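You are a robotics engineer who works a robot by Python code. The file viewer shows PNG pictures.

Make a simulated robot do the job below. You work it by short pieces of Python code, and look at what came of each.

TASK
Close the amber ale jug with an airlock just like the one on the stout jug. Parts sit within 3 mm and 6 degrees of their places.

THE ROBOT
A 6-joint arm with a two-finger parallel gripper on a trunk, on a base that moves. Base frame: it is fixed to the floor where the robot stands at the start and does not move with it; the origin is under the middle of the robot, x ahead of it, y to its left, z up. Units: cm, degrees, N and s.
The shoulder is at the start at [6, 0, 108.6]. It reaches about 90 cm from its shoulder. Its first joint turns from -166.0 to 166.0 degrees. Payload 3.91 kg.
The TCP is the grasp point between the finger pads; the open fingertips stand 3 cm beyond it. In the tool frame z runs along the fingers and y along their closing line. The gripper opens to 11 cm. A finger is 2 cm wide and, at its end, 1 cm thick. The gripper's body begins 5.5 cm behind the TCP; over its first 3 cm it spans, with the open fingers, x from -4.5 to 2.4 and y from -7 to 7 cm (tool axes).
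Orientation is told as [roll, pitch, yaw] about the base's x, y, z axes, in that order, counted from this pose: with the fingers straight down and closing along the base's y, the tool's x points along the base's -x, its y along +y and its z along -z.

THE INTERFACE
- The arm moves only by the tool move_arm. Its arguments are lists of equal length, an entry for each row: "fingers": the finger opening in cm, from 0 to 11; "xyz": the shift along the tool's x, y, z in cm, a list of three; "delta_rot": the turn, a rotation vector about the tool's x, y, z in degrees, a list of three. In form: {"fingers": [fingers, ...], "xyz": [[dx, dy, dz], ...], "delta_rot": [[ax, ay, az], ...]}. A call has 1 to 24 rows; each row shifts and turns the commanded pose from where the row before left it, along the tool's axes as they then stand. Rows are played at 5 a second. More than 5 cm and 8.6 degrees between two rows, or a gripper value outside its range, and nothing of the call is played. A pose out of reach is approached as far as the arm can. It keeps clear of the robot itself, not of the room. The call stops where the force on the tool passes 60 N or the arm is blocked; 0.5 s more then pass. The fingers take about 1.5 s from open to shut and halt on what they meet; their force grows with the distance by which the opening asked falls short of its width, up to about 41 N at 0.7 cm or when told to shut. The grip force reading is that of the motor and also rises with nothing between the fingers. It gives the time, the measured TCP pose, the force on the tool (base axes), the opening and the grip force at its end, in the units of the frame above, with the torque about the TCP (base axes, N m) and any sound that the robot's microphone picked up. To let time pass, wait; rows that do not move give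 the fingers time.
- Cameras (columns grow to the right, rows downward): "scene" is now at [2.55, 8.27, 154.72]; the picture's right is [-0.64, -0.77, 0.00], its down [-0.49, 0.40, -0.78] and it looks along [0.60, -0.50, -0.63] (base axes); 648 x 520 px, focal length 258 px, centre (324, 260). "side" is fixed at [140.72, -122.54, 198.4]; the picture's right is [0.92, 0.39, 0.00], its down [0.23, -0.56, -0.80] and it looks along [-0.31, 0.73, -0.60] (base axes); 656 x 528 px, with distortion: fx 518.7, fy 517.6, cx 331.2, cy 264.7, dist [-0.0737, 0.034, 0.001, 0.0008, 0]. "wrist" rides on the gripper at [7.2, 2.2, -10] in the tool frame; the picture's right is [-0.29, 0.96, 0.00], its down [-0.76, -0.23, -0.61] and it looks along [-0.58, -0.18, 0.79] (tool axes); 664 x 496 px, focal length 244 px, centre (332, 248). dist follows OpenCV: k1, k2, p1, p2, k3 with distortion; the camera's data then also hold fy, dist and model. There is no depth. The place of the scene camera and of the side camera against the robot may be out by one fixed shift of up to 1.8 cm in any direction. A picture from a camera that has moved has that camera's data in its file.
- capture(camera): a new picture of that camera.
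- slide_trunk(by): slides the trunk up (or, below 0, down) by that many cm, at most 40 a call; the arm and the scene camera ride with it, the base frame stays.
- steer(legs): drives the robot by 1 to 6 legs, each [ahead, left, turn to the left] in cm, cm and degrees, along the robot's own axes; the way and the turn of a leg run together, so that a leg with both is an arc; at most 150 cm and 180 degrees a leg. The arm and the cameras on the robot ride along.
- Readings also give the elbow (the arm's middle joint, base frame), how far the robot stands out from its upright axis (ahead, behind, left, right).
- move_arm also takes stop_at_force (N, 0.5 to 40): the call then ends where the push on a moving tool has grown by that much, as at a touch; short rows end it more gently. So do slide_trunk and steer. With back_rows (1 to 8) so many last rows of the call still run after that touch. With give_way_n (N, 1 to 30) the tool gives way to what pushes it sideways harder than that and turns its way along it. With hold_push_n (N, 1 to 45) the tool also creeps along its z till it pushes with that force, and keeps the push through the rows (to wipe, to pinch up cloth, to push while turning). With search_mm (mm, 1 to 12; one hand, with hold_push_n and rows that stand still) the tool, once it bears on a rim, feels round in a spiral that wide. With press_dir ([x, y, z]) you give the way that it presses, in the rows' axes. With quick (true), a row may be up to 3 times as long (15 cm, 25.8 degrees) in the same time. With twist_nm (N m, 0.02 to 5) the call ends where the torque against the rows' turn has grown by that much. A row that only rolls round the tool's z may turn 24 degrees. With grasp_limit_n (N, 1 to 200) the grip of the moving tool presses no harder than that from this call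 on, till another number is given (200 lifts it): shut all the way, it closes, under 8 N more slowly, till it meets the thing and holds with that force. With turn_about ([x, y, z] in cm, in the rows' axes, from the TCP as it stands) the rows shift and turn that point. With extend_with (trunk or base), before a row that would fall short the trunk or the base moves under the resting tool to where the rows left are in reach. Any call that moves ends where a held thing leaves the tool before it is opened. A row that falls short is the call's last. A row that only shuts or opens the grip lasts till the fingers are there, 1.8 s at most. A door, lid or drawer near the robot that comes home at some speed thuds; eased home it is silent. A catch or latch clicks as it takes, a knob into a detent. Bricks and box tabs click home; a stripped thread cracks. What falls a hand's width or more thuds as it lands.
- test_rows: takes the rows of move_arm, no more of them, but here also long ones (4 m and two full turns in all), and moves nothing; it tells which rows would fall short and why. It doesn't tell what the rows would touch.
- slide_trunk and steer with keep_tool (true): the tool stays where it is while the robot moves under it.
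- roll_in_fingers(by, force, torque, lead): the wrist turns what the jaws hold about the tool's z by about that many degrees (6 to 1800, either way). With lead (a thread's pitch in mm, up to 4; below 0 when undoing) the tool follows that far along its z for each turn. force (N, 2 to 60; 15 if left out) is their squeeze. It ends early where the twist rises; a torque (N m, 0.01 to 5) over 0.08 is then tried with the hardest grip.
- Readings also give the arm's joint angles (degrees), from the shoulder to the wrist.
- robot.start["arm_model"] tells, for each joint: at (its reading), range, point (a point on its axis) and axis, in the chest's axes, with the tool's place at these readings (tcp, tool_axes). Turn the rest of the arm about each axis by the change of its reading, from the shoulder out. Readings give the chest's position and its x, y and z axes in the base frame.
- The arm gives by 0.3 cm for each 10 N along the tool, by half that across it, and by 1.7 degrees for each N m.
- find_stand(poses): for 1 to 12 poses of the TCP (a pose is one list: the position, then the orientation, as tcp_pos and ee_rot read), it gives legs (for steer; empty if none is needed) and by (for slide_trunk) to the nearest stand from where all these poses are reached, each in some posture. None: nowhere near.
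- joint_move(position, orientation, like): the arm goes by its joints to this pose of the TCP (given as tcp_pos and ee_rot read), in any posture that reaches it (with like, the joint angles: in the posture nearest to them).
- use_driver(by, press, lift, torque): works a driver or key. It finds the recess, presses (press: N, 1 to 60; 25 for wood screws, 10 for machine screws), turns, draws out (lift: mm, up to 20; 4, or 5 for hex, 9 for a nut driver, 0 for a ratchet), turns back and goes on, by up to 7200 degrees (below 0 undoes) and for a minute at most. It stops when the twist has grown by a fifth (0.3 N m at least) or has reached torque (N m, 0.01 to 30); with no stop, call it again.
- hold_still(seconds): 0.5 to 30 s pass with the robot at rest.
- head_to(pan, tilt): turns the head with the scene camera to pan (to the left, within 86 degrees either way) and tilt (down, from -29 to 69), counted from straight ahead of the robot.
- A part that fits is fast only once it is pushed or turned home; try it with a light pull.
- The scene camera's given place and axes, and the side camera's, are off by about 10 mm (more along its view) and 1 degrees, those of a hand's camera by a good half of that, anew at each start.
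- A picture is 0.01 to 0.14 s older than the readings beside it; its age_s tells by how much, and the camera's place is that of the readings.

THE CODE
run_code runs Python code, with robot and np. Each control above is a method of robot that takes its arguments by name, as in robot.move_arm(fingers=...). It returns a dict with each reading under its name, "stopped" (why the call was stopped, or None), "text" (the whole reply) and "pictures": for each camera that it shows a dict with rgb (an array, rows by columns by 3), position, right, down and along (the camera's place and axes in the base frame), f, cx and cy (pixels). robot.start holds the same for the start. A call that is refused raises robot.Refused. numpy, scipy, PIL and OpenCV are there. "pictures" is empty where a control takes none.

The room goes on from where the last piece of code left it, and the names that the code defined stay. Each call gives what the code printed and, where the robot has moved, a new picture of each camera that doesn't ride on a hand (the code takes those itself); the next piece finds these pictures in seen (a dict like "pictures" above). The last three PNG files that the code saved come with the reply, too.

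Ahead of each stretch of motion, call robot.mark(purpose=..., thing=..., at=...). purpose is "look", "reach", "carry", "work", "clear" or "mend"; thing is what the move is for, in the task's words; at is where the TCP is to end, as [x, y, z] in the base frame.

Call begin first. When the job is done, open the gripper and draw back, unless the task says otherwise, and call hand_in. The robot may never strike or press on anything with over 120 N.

Request:
begin()

```text
The code runs in /workdir/runs/start0.
clock: 0.0
tcp_pos: [27.84, 20.38, 120.98]
ee_rot: [-0.1, 0.0, 0.0]
ft_force: [-0.1, 0.2, 0.4]
moment: [-0.02, -0.01, -0.03]
grip_width: 11.01
gripper_force: 0.0
joint angles: [-42.8, -1.2, 0.0, 91.9, 0.0, 89.3, 42.8]
elbow: [3.47, -2.74, 145.26]
trunk travel left (down, up): [-52.6, 6.4]
robot x, y, heading: [0.18, 0.09, 0.2]
stands out: [33.3, 29.6, 29.6, 29.6]
chest position: [-0.06, 0.03, 108.56]
chest axes: [[1.0, 0.0, 0.0], [0.0, 1.0, -0.0007], [0.0, 0.0007, 1.0]]
head pan, tilt: [-39.8, 39.1]
at 0 s; pictures: scene, side
```

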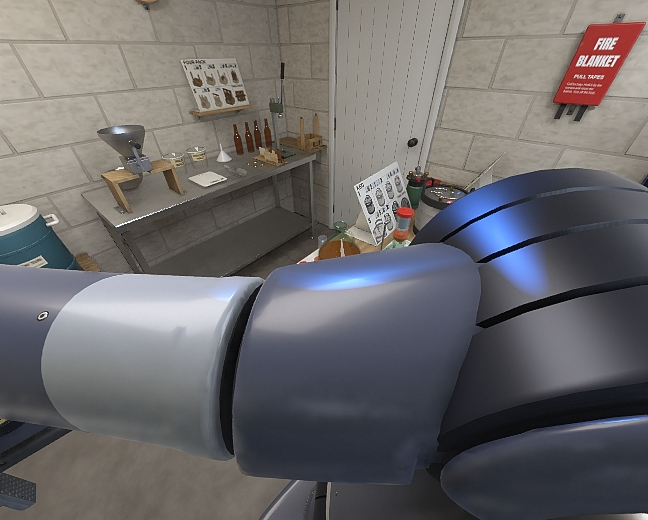

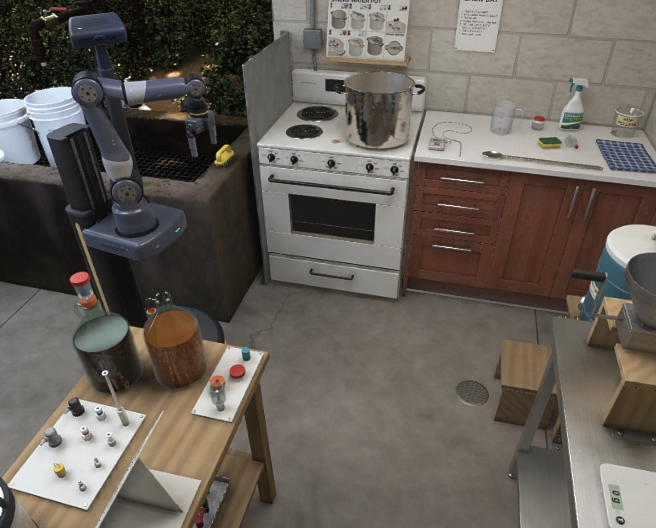

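```python
from PIL import Image
import cv2, json
s=robot.start
for k,v in s.items():
    if k not in('pictures','text'): print(k,v)
for c,p in s['pictures'].items():
    print(c,{k:v for k,v in p.items() if k!='rgb'})
def crop(p,box,sc,name):
    im=Image.fromarray(p['rgb'] if isinstance(p,dict) else p).crop(box)
    im=im.resize((int(im.width*sc),int(im.height*sc)),Image.BICUBIC); im.save(name)
crop(s['pictures']['side'],(0,250,300,528),4,'a.png')
crop(s['pictures']['scene'],(290,140,490,280),5,'b.png')
w=robot.capture(camera='wrist')
print(w.keys())
Image.fromarray(w['pictures']['wrist']['rgb']).save('c.png')
```

```text
stopped None
clock 0.0
tcp_pos [27.84, 20.38, 120.98]
ee_rot [-0.1, 0.0, 0.0]
ft_force [-0.1, 0.2, 0.4]
moment [-0.02, -0.01, -0.03]
grip_width 11.01
gripper_force 0.0
joint angles [-42.8, -1.2, 0.0, 91.9, 0.0, 89.3, 42.8]
elbow [3.47, -2.74, 145.26]
trunk travel left (down, up) [-52.6, 6.4]
robot x, y, heading [0.18, 0.09, 0.2]
stands out [33.3, 29.6, 29.6, 29.6]
chest position [-0.06, 0.03, 108.56]
chest axes [[1.0, 0.0, 0.0], [0.0, 1.0, -0.0007], [0.0, 0.0007, 1.0]]
head pan, tilt [-39.8, 39.1]
arm_model {'at': [-42.83, -1.19, 0.0, 91.91, 0.0, 89.27, 42.82], 'range': [[-164.0, 164.0], [-84.0, 118.0], [0.0, 0.0], [2.0, 152.0], [-164.0, 164.0], [-115.0, 115.0], [-172.0, 172.0]], 'point': [[6.0, -0.06, -16.55], [6.0, -0.08, 0.02], [5.83, -0.24, 10.93], [3.25, -2.65, 36.34], [11.1, 4.63, 33.21], [27.86, 20.16, 32.93], [27.86, 20.17, 25.93]], 'axis': [[0.0, 0.0007, -1.0], [-0.6798, 0.7334, 0.0005], [0.0, 0.0, 0.0], [-0.6798, 0.7334, 0.0005], [0.7334, 0.6797, -0.0122], [-0.6798, 0.7334, 0.0004], [0.0001, 0.0007, -1.0]], 'slides': [False, False, False, False, False, False, False], 'tcp': [27.86, 20.18, 12.43], 'tool_axes': [[-1.0, 0.0, -0.0001], [0.0, 1.0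, 0.0007], [0.0001, 0.0007, -1.0]]}
scene {'position': array([  2.55,   8.27, 154.72]), 'right': array([-6.396e-01, -7.687e-01,  5.000e-04]), 'down': array([-0.4853,  0.4032, -0.7759]), 'along': array([ 0.5962, -0.4965, -0.6309]), 'f': 258.0, 'cx': 324.0, 'cy': 260.0, 'age_s': 0.051}
wrist {'position': array([ 20.77,  22.51, 130.96]), 'right': array([2.901e-01, 9.570e-01, 2.000e-04]), 'down': array([ 0.7601, -0.2305,  0.6075]), 'along': array([ 0.5815, -0.1761, -0.7942]), 'f': 244.2, 'cx': 332.0, 'cy': 248.0, 'age_s': 0.029}
side {'position': array([ 140.72, -122.54,  198.4 ]), 'right': array([0.9222, 0.3868, 0.    ]), 'down': array([ 0.234 , -0.5579, -0.7962]), 'along': array([-0.308 ,  0.7342, -0.605 ]), 'f': 518.7, 'cx': 331.2, 'cy': 264.7, 'fy': 517.6, 'dist': array([-0.0737,  0.034 ,  0.001 ,  0.0008,  0.    ]), 'model': 'radial', 'age_s': 0.08}
dict_keys(['stopped', 'text', 'taken', 'pictures'])
at 0 s; pictures: a.png, b.png, c.png
```

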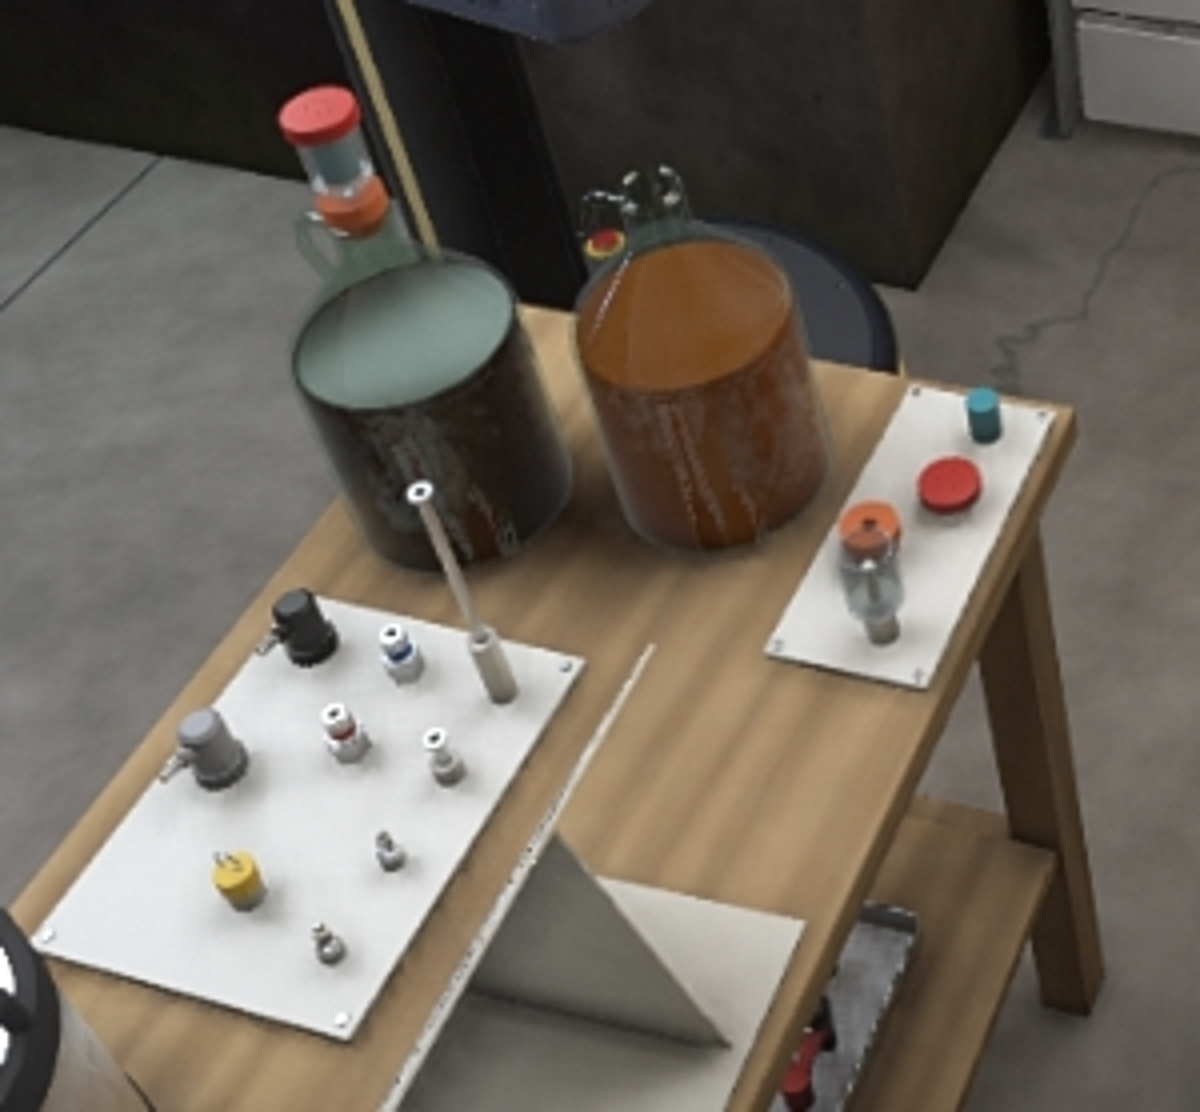

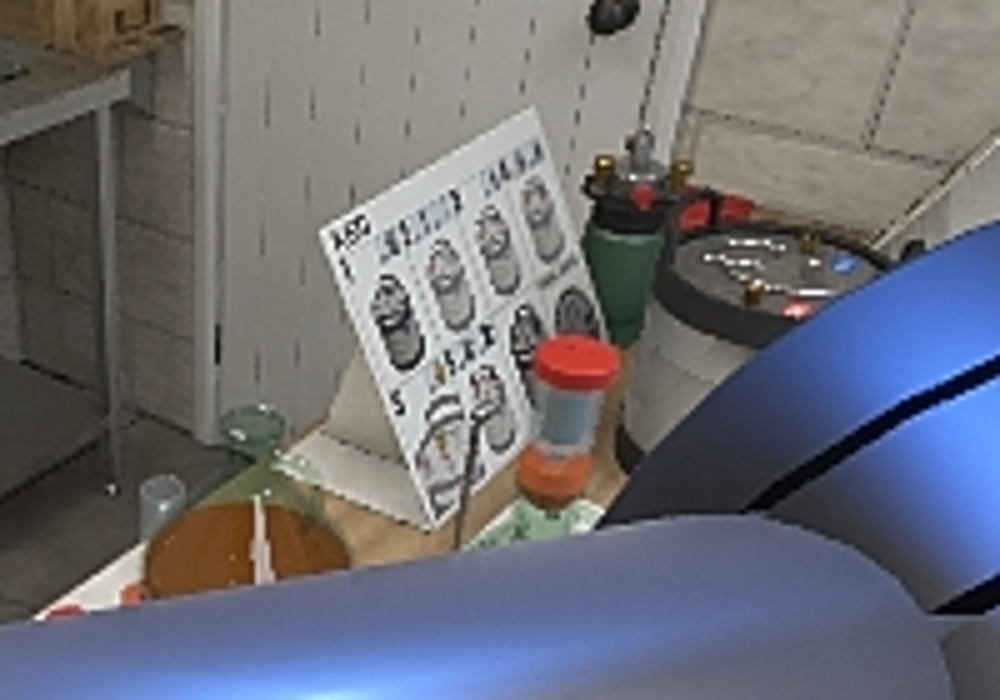

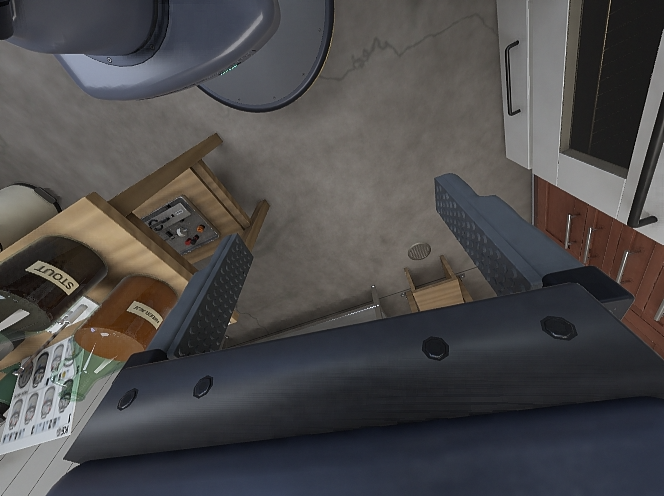

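```python
from scipy.spatial.transform import Rotation as Rot
def ray(p,u,v):
    fx=p['f']; fy=p.get('fy',fx)
    if 'dist' in p:
        K=np.array([[fx,0,p['cx']],[0,fy,p['cy']],[0,0,1.]])
        x,y=cv2.undistortPoints(np.array([[[u,v]]],float),K,np.array(p['dist'],float))[0,0]
    else: x=(u-p['cx'])/fx; y=(v-p['cy'])/fy
    d=np.array(p['right'])*x+np.array(p['down'])*y+np.array(p['along'])
    return np.array(p['position'],float),d/np.linalg.norm(d)
def proj(p,P):
    d=np.array(P,float)-p['position']; x=d@p['right']/(d@p['along']); y=d@p['down']/(d@p['along'])
    if 'dist' in p:
        k1,k2,p1,p2,k3=p['dist']; r=x*x+y*y; f=1+k1*r+k2*r*r+k3*r**3
        x,y=x*f+2*p1*x*y+p2*(r+2*x*x), y*f+p1*(r+2*y*y)+2*p2*x*y
    return np.array([p['cx']+p['f']*x,p['cy']+p.get('fy',p['f'])*y])
def tri(obs):
    A=np.zeros((3,3));b=np.zeros(3);R=[]
    for p,u,v in obs:
        o,d=ray(p,u,v);M=np.eye(3)-np.outer(d,d);A+=M;b+=M@o;R.append((o,M))
    X=np.linalg.solve(A,b)
    return X.round(2),[round(np.linalg.norm(M@(X-o)),2) for o,M in R]
def onz(p,u,v,z):
    o,d=ray(p,u,v); return (o+d*(z-o[2])/d[2]).round(2)
S0=s['pictures']['side'];C0=s['pictures']['scene'];W0=w['pictures']['wrist']
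print('amber mouth',tri([(S0,162.8,296),(C0,340.4,224.6)]))
print('stout cap',tri([(S0,79.7,277),(C0,405,210.5)]))
print('body top',tri([(S0,217,387),(C0,322.5,237.5)]))
crop(S0,(170,330,280,435),9,'a.png')
crop(S0,(55,260,125,330),13,'b.png')
crop(W0,(0,130,280,470),3,'c.png')
```

```text
amber mouth (array([ 58.09, -44.16, 108.41]), [np.float64(0.86), np.float64(0.86)])
stout cap (array([ 40.98, -53.93, 117.2 ]), [np.float64(1.07), np.float64(1.07)])
body top (array([ 77.58, -52.38,  89.42]), [np.float64(0.73), np.float64(0.73)])
at 0 s; pictures: a.png, b.png, c.png
```

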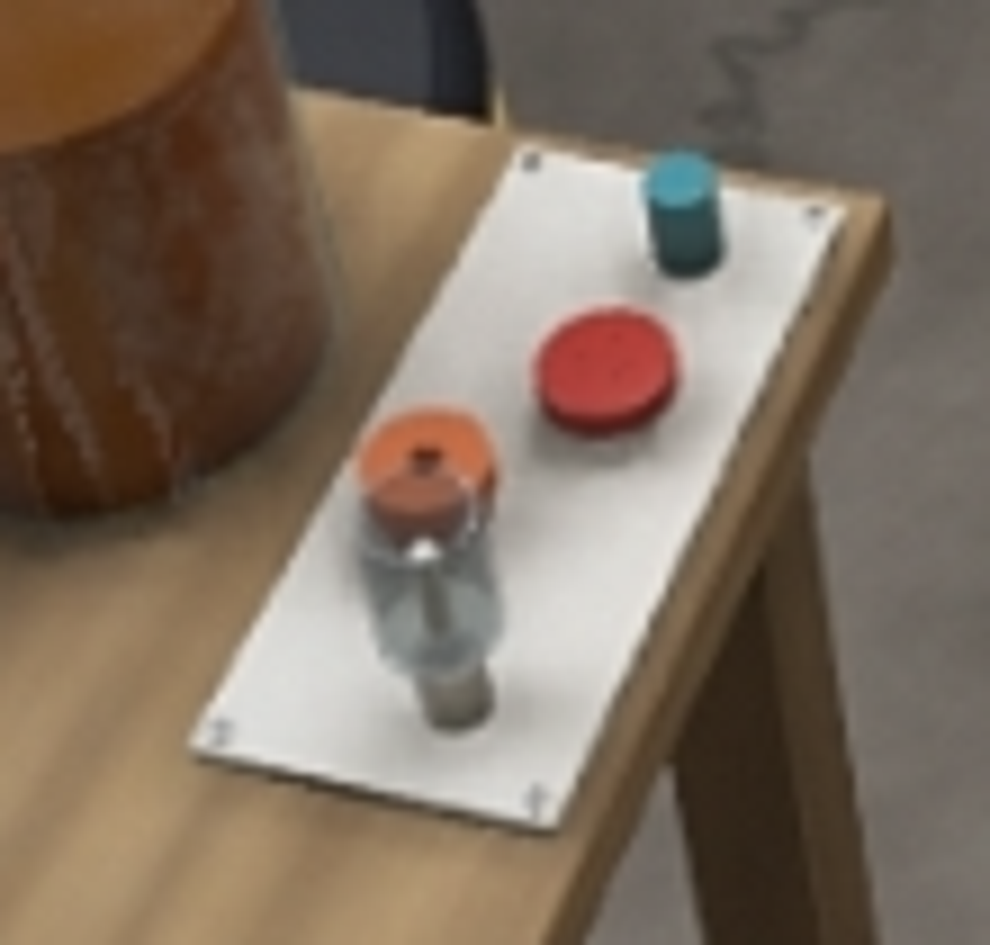

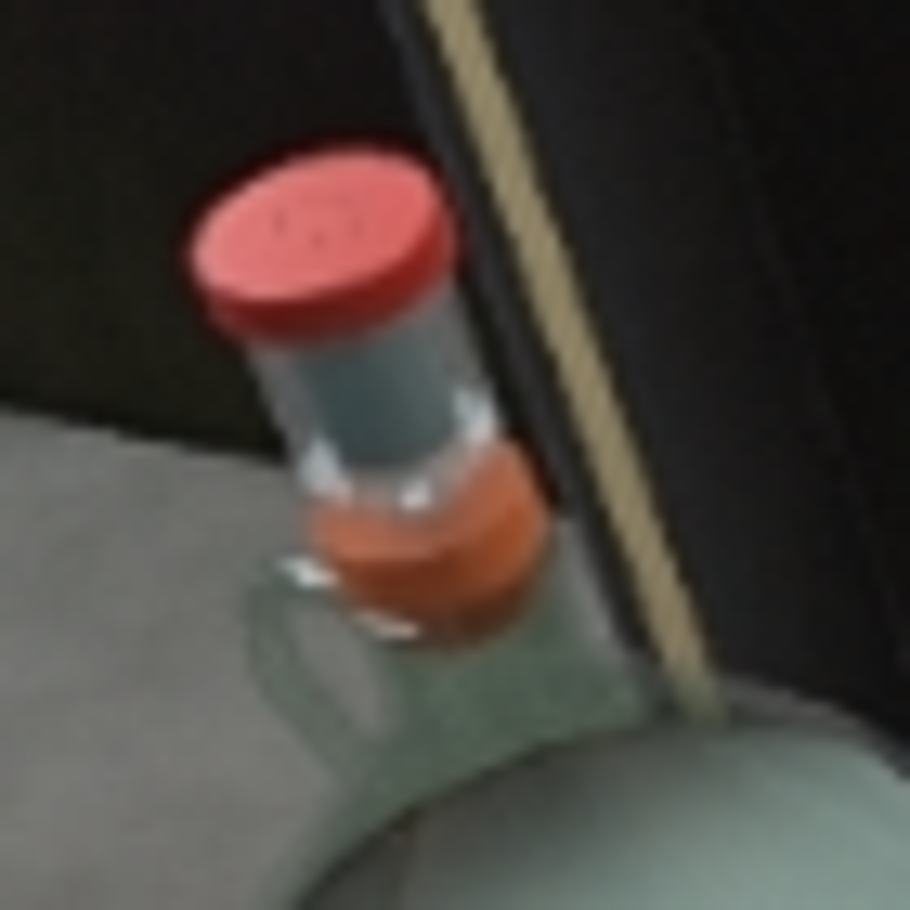

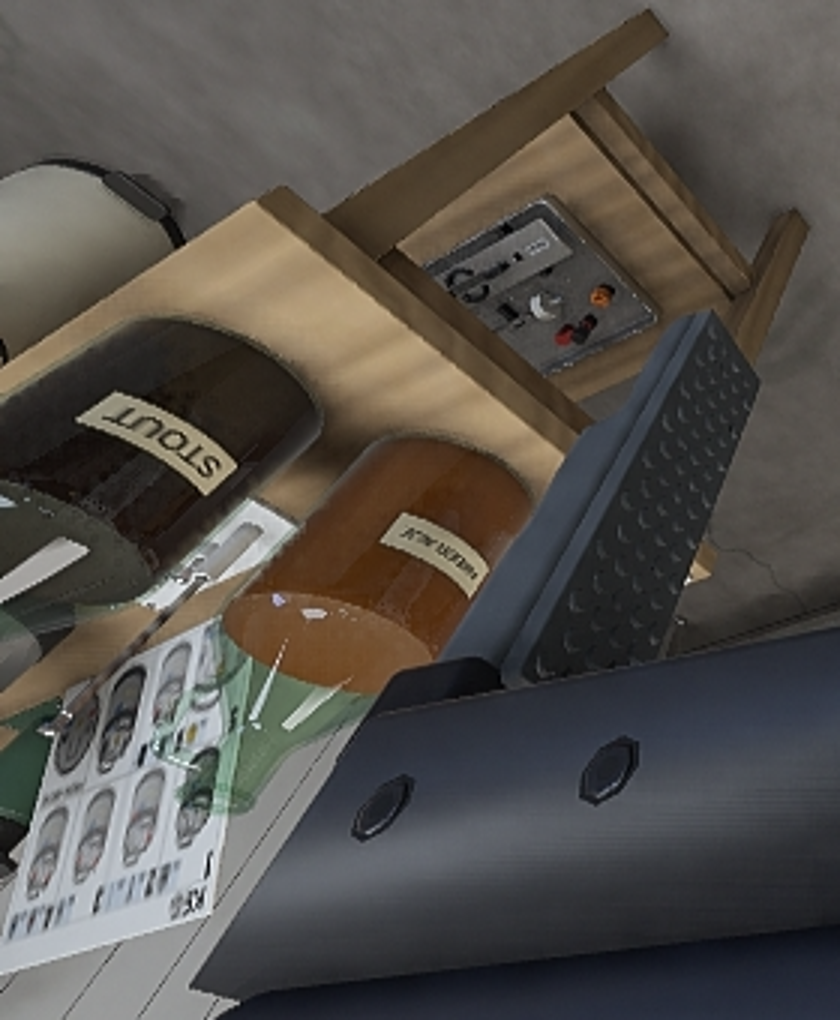

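```python
print('table corner',tri([(S0,268.7,352),(W0,236.5,321.5)]))
for z in (78,80,82):
    print(z)
    for n,(u,v) in dict(tc=(268.7,352),te=(130,326),bA=(170+520/9,330+143/9),bB=(170+848/9,330+205/9),bC=(170+555/9,330+828/9),bD=(170+190/9,330+750/9),hold=(170+460/9,330+705/9),bell=(170+688/9,330+255/9),
       amb=(180,369),stout=(117,374)).items():
        print('  ',n,onz(S0,u,v,z))
    print('  wrist tc',onz(W0,86.5,196,z), onz(W0,236.5,321.5,z))
```

```text
table corner (array([ 79.43, -28.48,  80.21]), [np.float64(0.9), np.float64(0.9)])
78
   tc [ 78.88 -26.    78.  ]
   te [ 30.32 -33.9   78.  ]
   bA [ 65.57 -28.78  78.  ]
   bB [ 77.74 -26.84  78.  ]
   bC [ 81.88 -53.29  78.  ]
   bD [ 69.86 -55.32  78.  ]
   hold [ 76.71 -50.49  78.  ]
   bell [ 73.76 -31.08  78.  ]
   amb [ 57.22 -42.93  78.  ]
   stout [ 40.63 -52.28  78.  ]
  wrist tc [ 28.11 -39.93  78.  ] [ 81.13 -31.17  78.  ]
80
   tc [ 79.91 -27.6   80.  ]
   te [ 32.15 -35.38  80.  ]
   bA [ 66.82 -30.34  80.  ]
   bB [ 78.78 -28.43  80.  ]
   bC [ 82.86 -54.44  80.  ]
   bD [ 71.04 -56.44  80.  ]
   hold [ 77.78 -51.69  80.  ]
   bell [ 74.87 -32.6   80.  ]
   amb [ 58.61 -44.25  80.  ]
   stout [ 42.3  -53.45  80.  ]
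  wrist tc [ 27.83 -37.57  80.  ] [ 78.85 -29.14  80.  ]
82
   tc [ 80.93 -29.21  82.  ]
   te [ 33.99 -36.85  82.  ]
   bA [ 68.06 -31.89  82.  ]
   bB [ 79.83 -30.02  82.  ]
   bC [ 83.83 -55.59  82.  ]
   bD [ 72.22 -57.56  82.  ]
   hold [ 78.84 -52.89  82.  ]
   bell [ 75.99 -34.12  82.  ]
   amb [ 59.99 -45.57  82.  ]
   stout [ 43.96 -54.62  82.  ]
  wrist tc [ 27.55 -35.21  82.  ] [ 76.57 -27.11  82.  ]
at 0 s; pictures: none, as the robot has not moved
```

```python
for n,(u,v) in dict(sinkcorner=(228,322),sinkback=(262,270),sinkleft=(0,281),stoveL=(263,284),stoveR=(400,299),stool=(493,420),drain=(472,392),leg=(268,503),steel=(510,478)).items():
    print(n,onz(S0,u,v,0))
print('sink top corner',onz(S0,195,180,85),onz(S0,195,180,75))
for n,(u,v) in dict(leg1=(218,137),leg2=(265,202)).items(): print(n,onz(W0,u,v,0))
crop(S0,(50,0,260,280),4,'a.png')
crop(S0,(165,70,240,170),10,'b.png')
print(robot.find_stand(poses=[[77.8,-51.7,86,0,0,-70],[58.3,-44.2,126,0,0,-70]]))
```

```text
sinkcorner [ 7.33 47.68  0.  ]
sinkback [ 1.96 96.46  0.  ]
sinkleft [-144.33   23.04    0.  ]
stoveL [ 9.21 84.52  0.  ]
stoveR [ 89.44 103.23   0.  ]
stool [153.36  38.45   0.  ]
drain [141.31  50.97   0.  ]
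leg [ 77.16 -36.06   0.  ]
steel [164.69  11.87   0.  ]
sink top corner [-0.71 50.77 85.  ] [-13.18  66.06  75.  ]
leg1 [ 33.07 -40.87   0.  ]
leg2 [ 72.47 -34.45   0.  ]
{'stopped': None, 'text': 'legs: [[52.5, 0.0, 0.0]]\nby: 0.0', 'legs': [[52.5, 0.0, 0.0]], 'by': 0.0, 'pictures': {}}
at 0 s; pictures: scene, side, a.png, b.png
```

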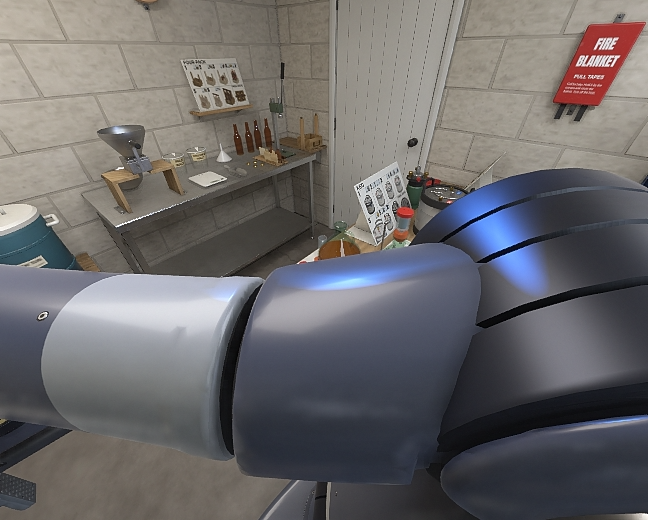

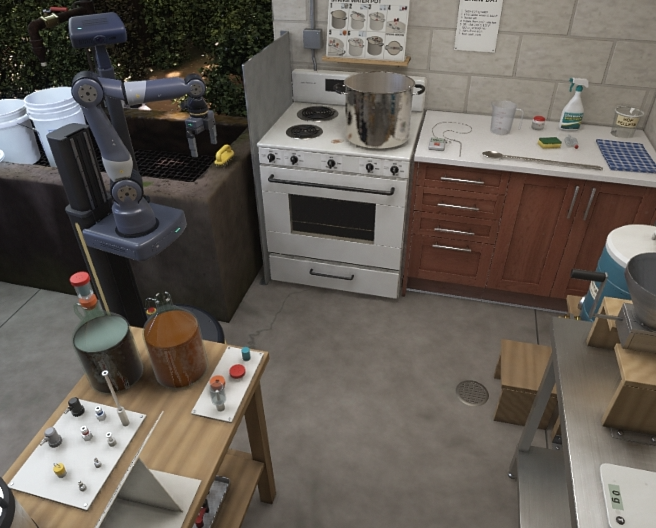

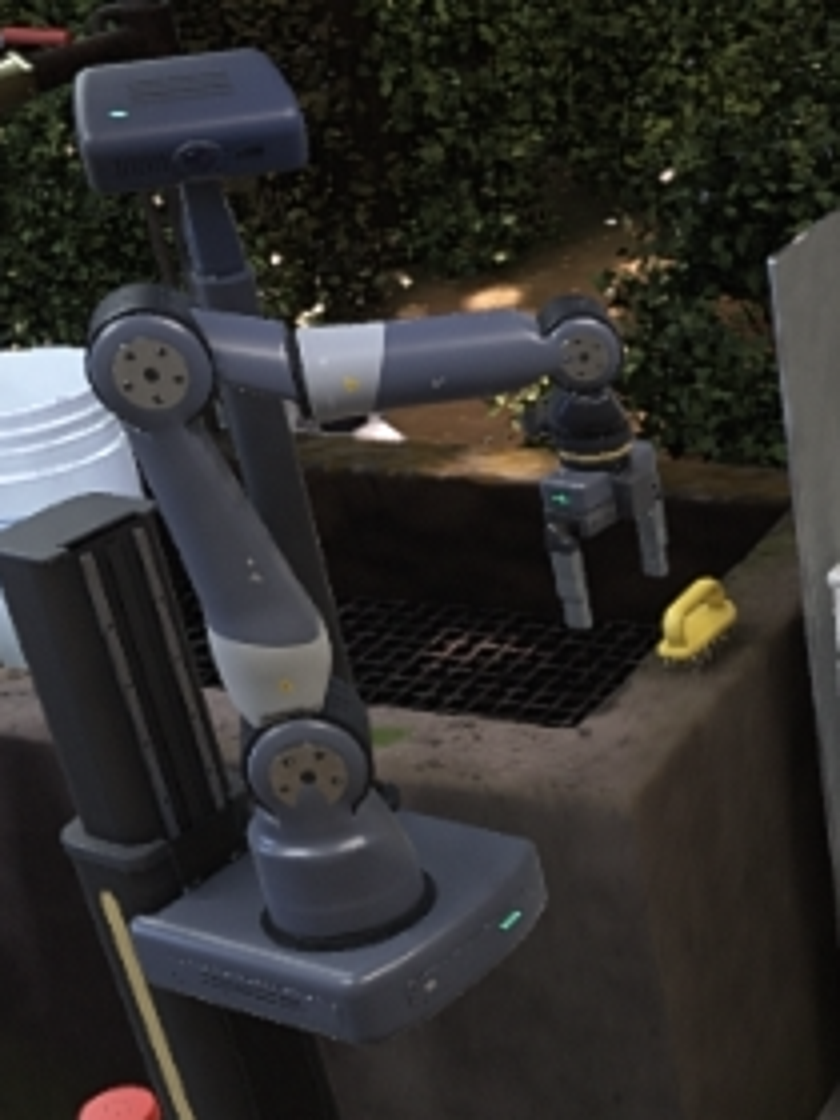

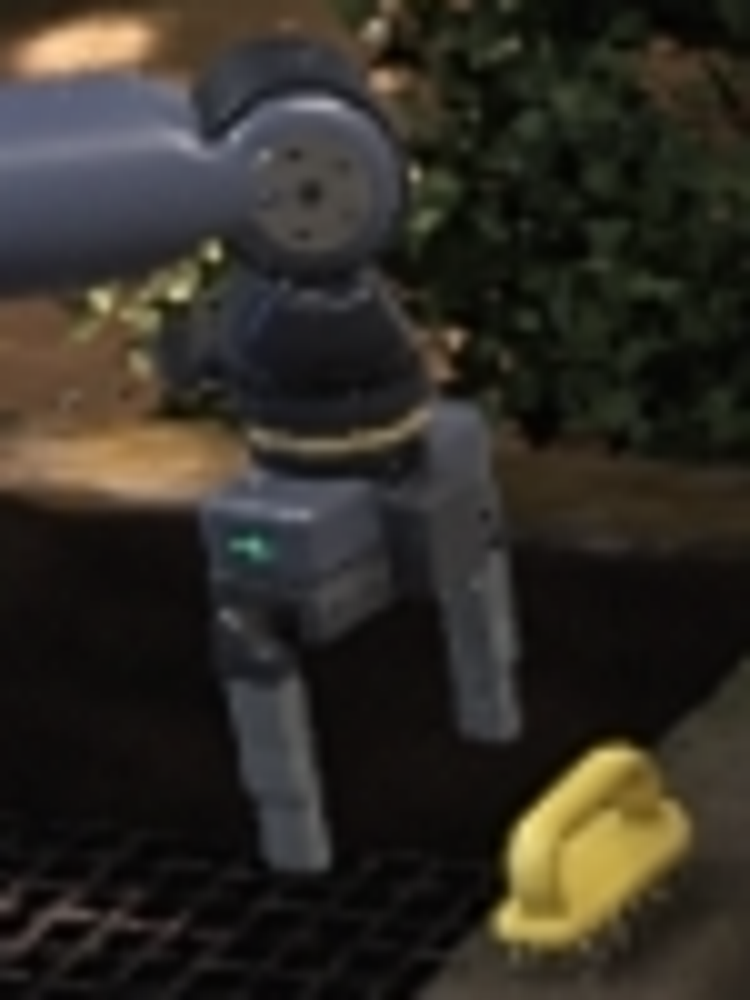

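```python
def leg(D,th):
    t=np.radians(th); k=(t/2)/np.sin(t/2) if abs(t)>1e-6 else 1
    c,s_=np.cos(-t/2),np.sin(-t/2)
    return [float(k*(c*D[0]-s_*D[1])),float(k*(s_*D[0]+c*D[1])),th]
L=[[36,6.5,0],leg((28,0),-85)]
print(L)
robot.mark(purpose='reach',thing='airlock parts and amber ale jug',at=[86.6,-19.5,121])
r=robot.steer(legs=L)
print(r['text'])
def cap(c='wrist'): return robot.capture(camera=c)['pictures'][c]
W1=cap(); crop(W1,(0,0,664,496),2,'a.png')
```

```text
[[36, 6.5, 0], [22.66584253340878, 20.76941809873252, -85]]
clock: 6.0
tcp_pos: [87.15, -19.12, 120.93]
ee_rot: [-0.1, 0.0, -84.6]
ft_force: [-0.2, 0.0, 0.3]
moment: [0.02, -0.03, 0.02]
grip_width: 11.01
gripper_force: 0.1
joint angles: [-42.9, -1.2, 0.0, 91.9, 0.0, 89.3, 42.9]
elbow: [62.03, 3.09, 145.06]
trunk travel left (down, up): [-52.6, 6.4]
robot x, y, heading: [64.1, 6.63, -84.6]
stands out: [33.3, 29.6, 29.6, 29.6]
chest position: [64.28, 6.82, 108.71]
chest axes: [[0.0952, -0.9955, 0.0001], [0.9955, 0.0952, -0.0006], [0.0006, 0.0002, 1.0]]
head pan, tilt: [-39.8, 39.1]
cut short: leg 2
at 6 s; pictures: scene, side, a.png
```

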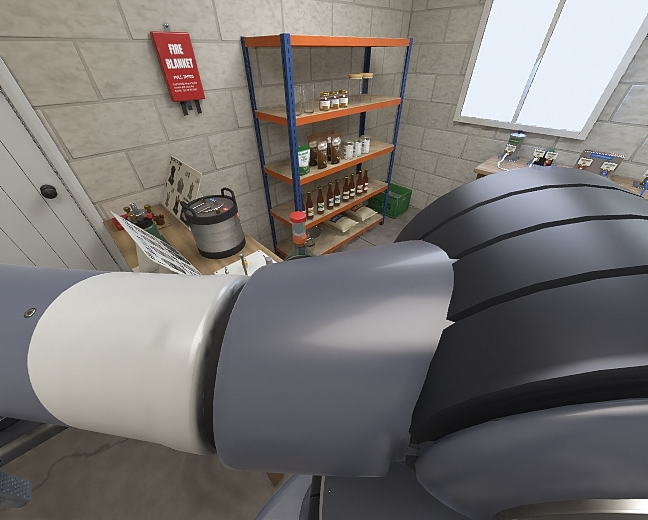

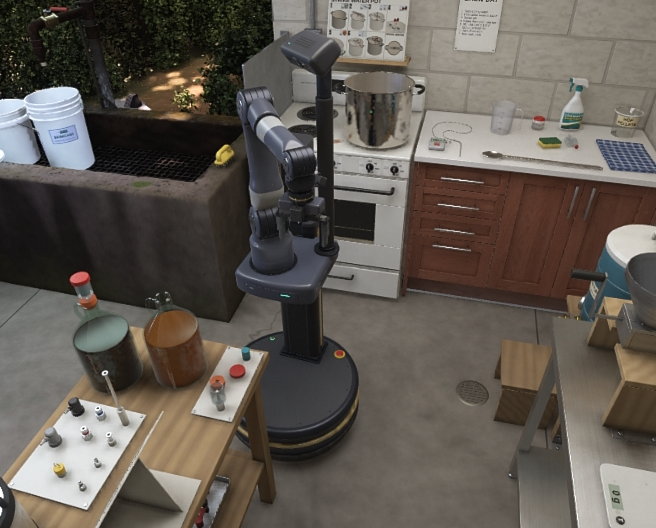

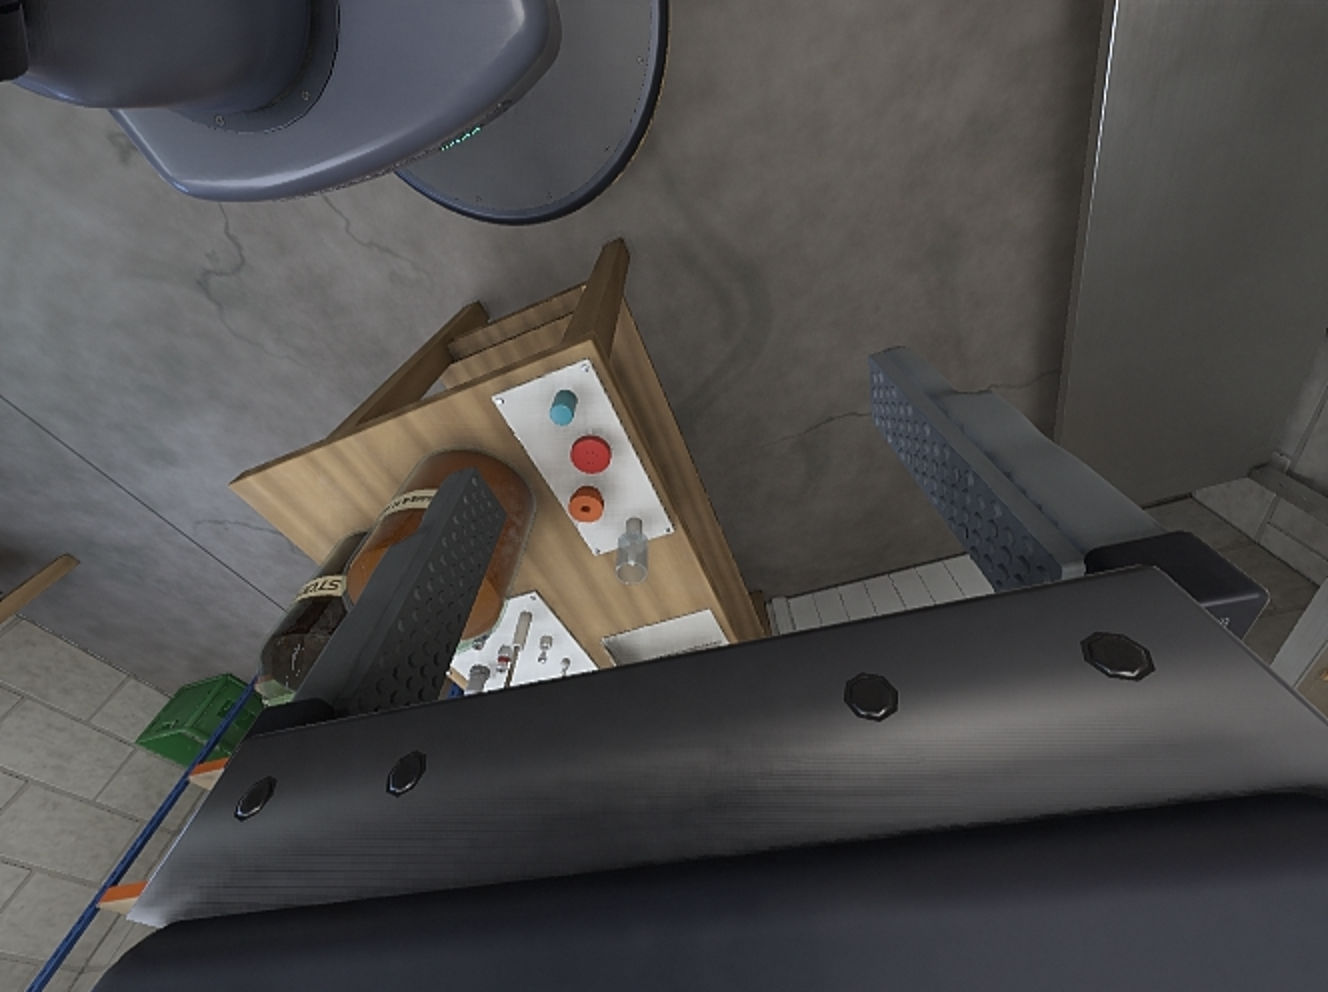

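```python
print(r['stopped'])
S1=seen['side'];C1=seen['scene']
def grid(p,box,sc,name,step=10,pts=None):
    from PIL import ImageDraw
    a=p['rgb'] if isinstance(p,dict) else p
    im=Image.fromarray(a).crop(box); im=im.resize((int(im.width*sc),int(im.height*sc)),Image.BICUBIC)
    d=ImageDraw.Draw(im)
    for u in range((box[0]//step+1)*step,box[2],step):
        x=(u+.5-box[0])*sc; d.line([(x,0),(x,8)],fill=(255,255,0)); d.text((x+2,8),str(u),fill=(255,255,0))
    for v in range((box[1]//step+1)*step,box[3],step):
        y=(v+.5-box[1])*sc; d.line([(0,y),(8,y)],fill=(255,255,0)); d.text((10,y-5),str(v),fill=(255,255,0))
    if pts is not None:
        for q in pts:
            x=(q[0]+.5-box[0])*sc;y=(q[1]+.5-box[1])*sc; d.ellipse([x-1.2,y-1.2,x+1.2,y+1.2],fill=(0,255,0))
    im.save(name)
grid(W1,(235,170,355,300),8,'a.png')
grid(S1,(270,165,350,245),10,'b.png')
grid(S1,(130,280,215,395),9,'c.png')
```

```text
None
at 6 s; pictures: a.png, b.png, c.png
```

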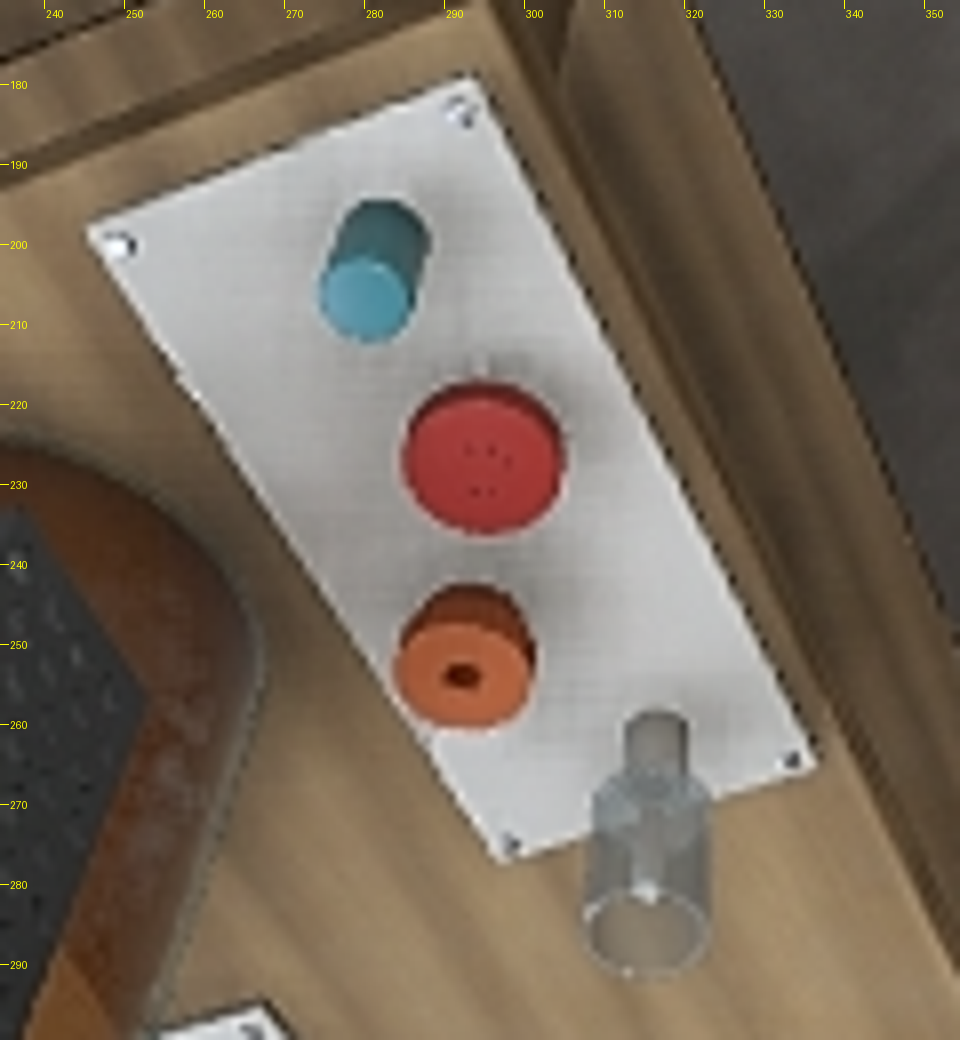

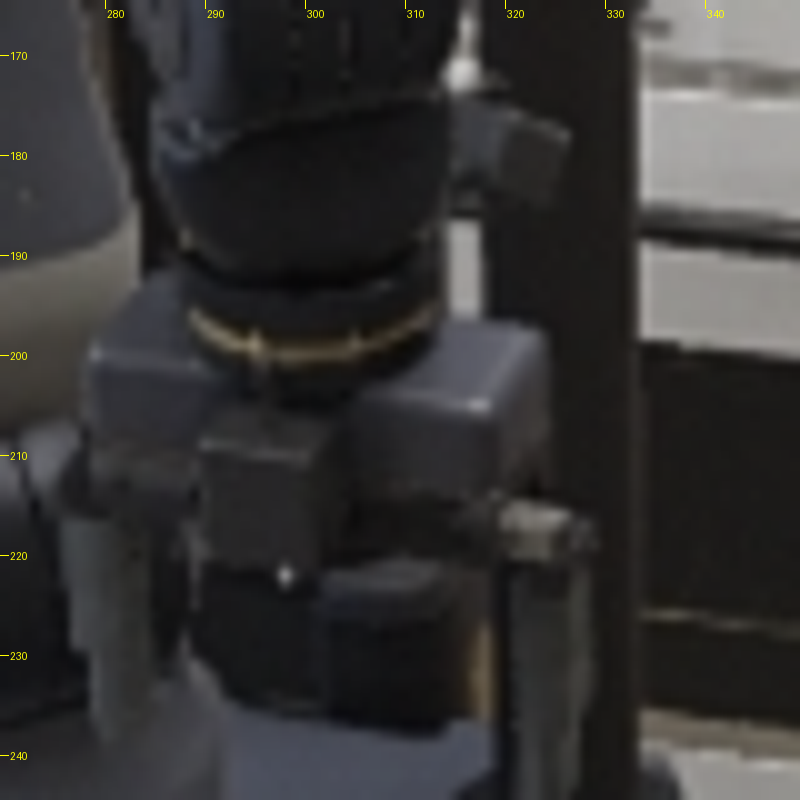

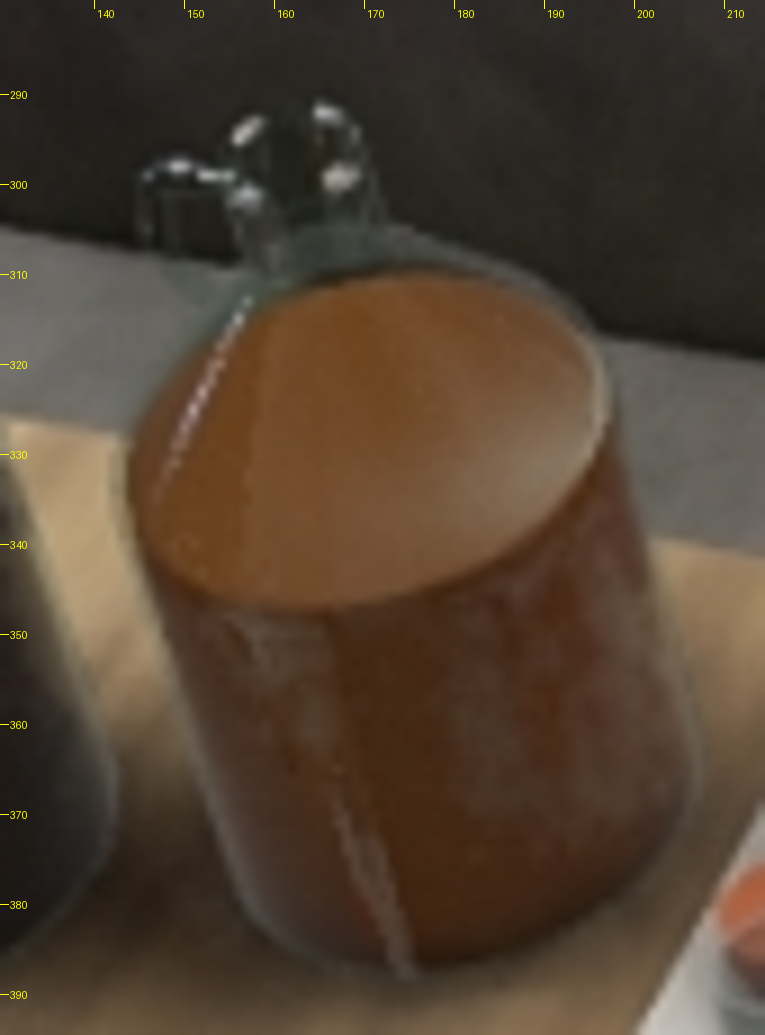

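```python
def grid(p,box,sc,name,step=10,pts=None,gain=1):
    from PIL import ImageDraw
    a=p['rgb'] if isinstance(p,dict) else p
    if gain!=1: a=np.clip(a.astype(float)*gain,0,255).astype(np.uint8)
    im=Image.fromarray(a).crop(box); im=im.resize((int(im.width*sc),int(im.height*sc)),Image.BICUBIC)
    d=ImageDraw.Draw(im)
    for u in range((box[0]//step+1)*step,box[2],step):
        x=(u-box[0])*sc; d.line([(x,0),(x,8)],fill=(255,255,0)); d.text((x+2,8),str(u),fill=(255,255,0))
    for v in range((box[1]//step+1)*step,box[3],step):
        y=(v-box[1])*sc; d.line([(0,y),(8,y)],fill=(255,255,0)); d.text((10,y-5),str(v),fill=(255,255,0))
    if pts is not None:
        for q in pts:
            x=(q[0]-box[0])*sc;y=(q[1]-box[1])*sc; d.ellipse([x-1,y-1,x+1,y+1],fill=(0,255,0))
    im.save(name)
ws=lambda x,y:(235+x/8,170+y/8)
ss=lambda x,y:(170+x/9,330+y/9)
pairs=dict(bA=((86,230),(520,143)),bB=((474,76),(848,205)),bC=((819,766),(555,828)),bD=((499,862),(190,750)),
 bell=((366,300),(680,180)),cap=((484,463),(606,363)),bung=((463,675),(427,458)),body=((646,932),(420,510)))
for n,(a,b) in pairs.items(): print(n,tri([(W1,*ws(*a)),(S0,*ss(*b))]))
grid(W1,(420,160,560,310),7,'a.png',gain=1.6)
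grid(W1,(150,220,280,370),7,'b.png',gain=2)
print(W1['position'],W1['right'],W1['down'],W1['along'])
```

```text
bA (array([ 66.35, -31.22,  81.52]), [np.float64(1.21), np.float64(1.21)])
bB (array([ 77.93, -29.21,  80.99]), [np.float64(1.27), np.float64(1.27)])
bC (array([ 82.14, -54.96,  80.85]), [np.float64(1.05), np.float64(1.05)])
bD (array([ 70.4 , -56.91,  81.1 ]), [np.float64(1.12), np.float64(1.12)])
bell (array([ 74.21, -33.22,  84.72]), [np.float64(1.2), np.float64(1.2)])
cap (array([ 75.14, -39.82,  82.86]), [np.float64(1.11), np.float64(1.11)])
bung (array([ 72.69, -46.3 ,  84.15]), [np.float64(1.08), np.float64(1.08)])
body (array([ 77.25, -52.17,  90.27]), [np.float64(0.99), np.float64(0.99)])
[ 88.52 -11.75 130.94] [ 0.9803 -0.1975 -0.0018] [-0.1559 -0.7794  0.6068] [-0.1212 -0.5946 -0.7948]
at 6 s; pictures: a.png, b.png
```

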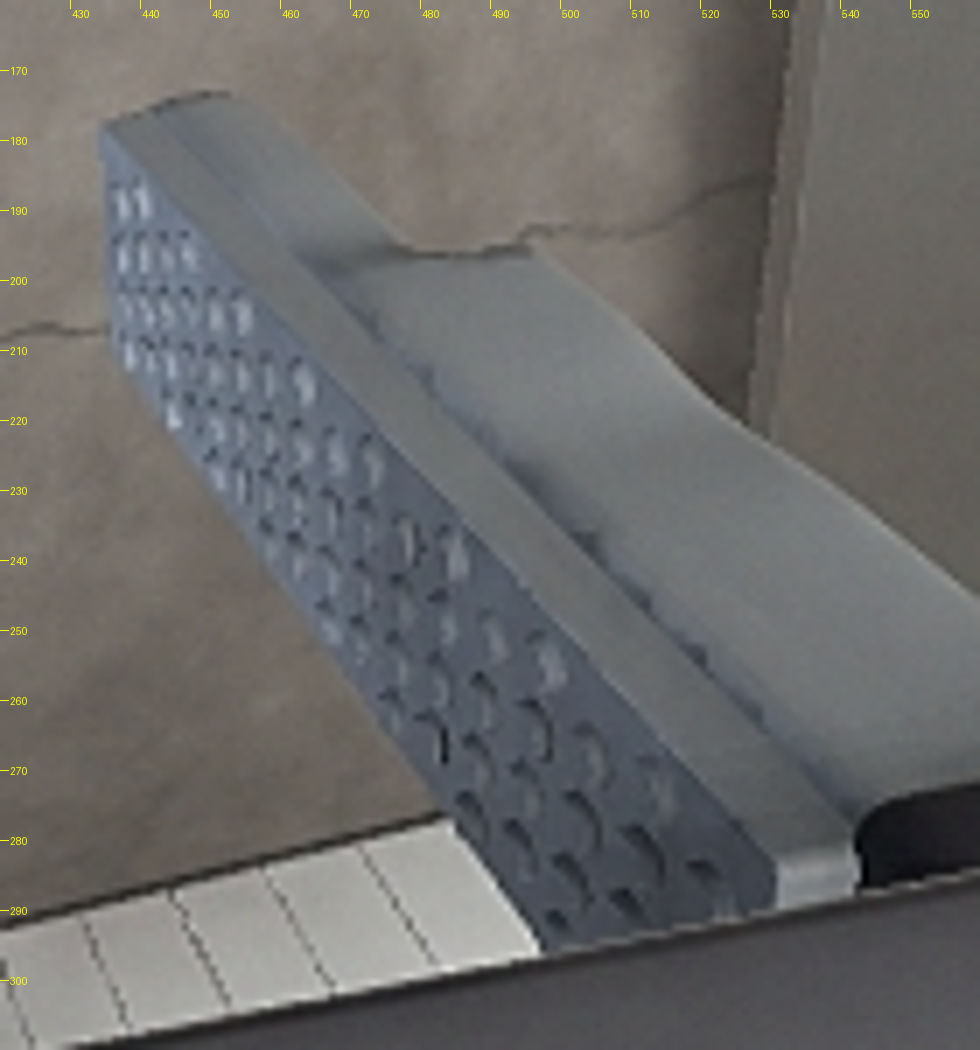

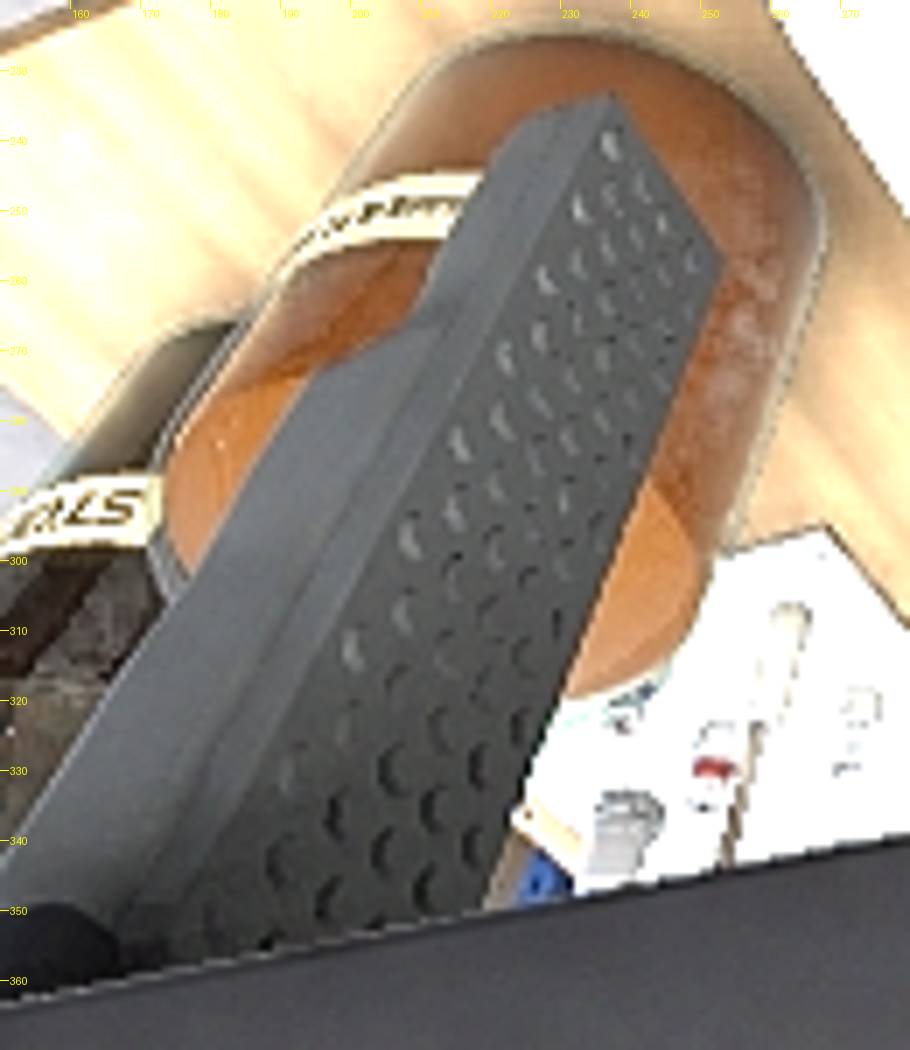

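```python
R0=np.diag([-1.,1,-1])
def Rtool(e): return Rot.from_euler('xyz',e,degrees=True).as_matrix()@R0
def camR(p): 
    M=np.array([p['right'],p['down'],p['along']]).T; U,_,V=np.linalg.svd(M); return U@V
for p,rr in ((W0,s),(W1,r)):
    Rt=Rtool(rr['ee_rot']); print(Rt.T@(p['position']-np.array(rr['tcp_pos']))); print((Rt.T@camR(p)).T)
# nominal: looks at a point on the tool axis
cpos=np.array([7.2,2.2,-10.])
Rt=Rtool(r['ee_rot']); Rc=Rt.T@camR(W1)
def pt(P,cpos=cpos,Rc=Rc):
    d=Rc.T@(np.array(P)-cpos); return np.array([332+244.2*d[0]/d[2],248+244.2*d[1]/d[2]])
for P in ([1,5.5,3],[-1,5.5,3],[1,-5.5,3],[-1,-5.5,3],[1,5.5,-2.5],[1,5.5,-3],[0,0,0]): print(P,pt(P))
print(robot.capture(camera='wrist')['text'])
```

```text
[ 7.07        2.11257838 -9.98370235]
[[-0.29008261  0.9569998  -0.00186136]
 [-0.76008509 -0.2315754  -0.60716019]
 [-0.58148322 -0.17471182  0.79457727]]
[  7.20836329   2.04002429 -10.01357576]
[[-2.88859194e-01  9.57371586e-01  1.11678686e-04]
 [-7.61265255e-01 -2.29619039e-01 -6.06424198e-01]
 [-5.80547653e-01 -1.75256222e-01  7.95141295e-01]]
[1, 5.5, 3] [422.52377803 176.31133933]
[-1, 5.5, 3] [425.00136885 207.65233254]
[1, -5.5, 3] [242.86540259 225.70424432]
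[-1, -5.5, 3] [257.73592972 249.88459769]
[1, 5.5, -2.5] [466.56971752 232.07046314]
[1, 5.5, -3] [472.7985624  239.95575148]
[0, 0, 0] [331.50612432 246.47883209]
taken
at 6 s; pictures: none, as the robot has not moved
```

```python
from scipy.optimize import least_squares
cn=np.array([7.2,2.2,-10.])
al=np.array([-0.5810,-0.1760,0.7946]);al/=np.linalg.norm(al)
rt=np.array([-0.2900,0.9570,0]);rt-=al*(rt@al);rt/=np.linalg.norm(rt)
Rn=np.array([rt,np.cross(al,rt),al]).T
F=244.2
def ptc(P,c,R,f=F):
    d=(np.atleast_2d(P)-c)@R; return np.c_[332+f*d[:,0]/d[:,2],248+f*d[:,1]/d[:,2]]
def linedist(q,A,B):
    t=(B-A)/np.linalg.norm(B-A); return (q[0]-A[0])*t[1]-(q[1]-A[1])*t[0]
def res(x,pr=True):
    c=cn+x[:3];R=Rn@Rot.from_rotvec(np.radians(x[3:6])).as_matrix(); hw=1+x[6]; zt=3+x[7]; h=5.5+x[8]
    o=[]
    for P,q in (([hw,h,zt],(434.3,177.9)),([-hw,h,zt],(435.8,209.7)),([hw,-h,zt],(237.3,233.4)),([-hw,-h,zt],(253.2,257.3))):
        o+=list((ptc(P,c,R)[0]-q)/0.5)
    for (a,b),q in (((hw,h),(531,282)),((-hw,h),(497.5,296)),((hw,-h),(175.5,349)),((-hw,-h),(223,337))):
        L=ptc([[a,b,3],[a,b,-3]],c,R); o.append(linedist(q,L[0],L[1])/0.7)
    return np.r_[o,x[:3]/0.5,x[3:6]/0.5,x[6]/0.1,x[7]/0.15,x[8]/0.05]
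f=least_squares(res,np.zeros(9)); print(f.x.round(2),f.fun.round(1)); print(np.sqrt(np.diag(np.linalg.inv(f.jac.T@f.jac))).round(2))
```

```text
[-0.32 -0.35  1.09  0.18  0.41  0.58 -0.04 -0.1   0.03] [-0.3 -0.5  0.2  0.8  0.2 -0.6  0.2  0.4  0.9 -1.2 -0.   0.4 -0.6 -0.7
  2.2  0.4  0.8  1.2 -0.4 -0.7  0.6]
[0.07 0.05 0.18 0.2  0.23 0.12 0.01 0.14 0.05]
at 6 s; pictures: none, as the robot has not moved
```

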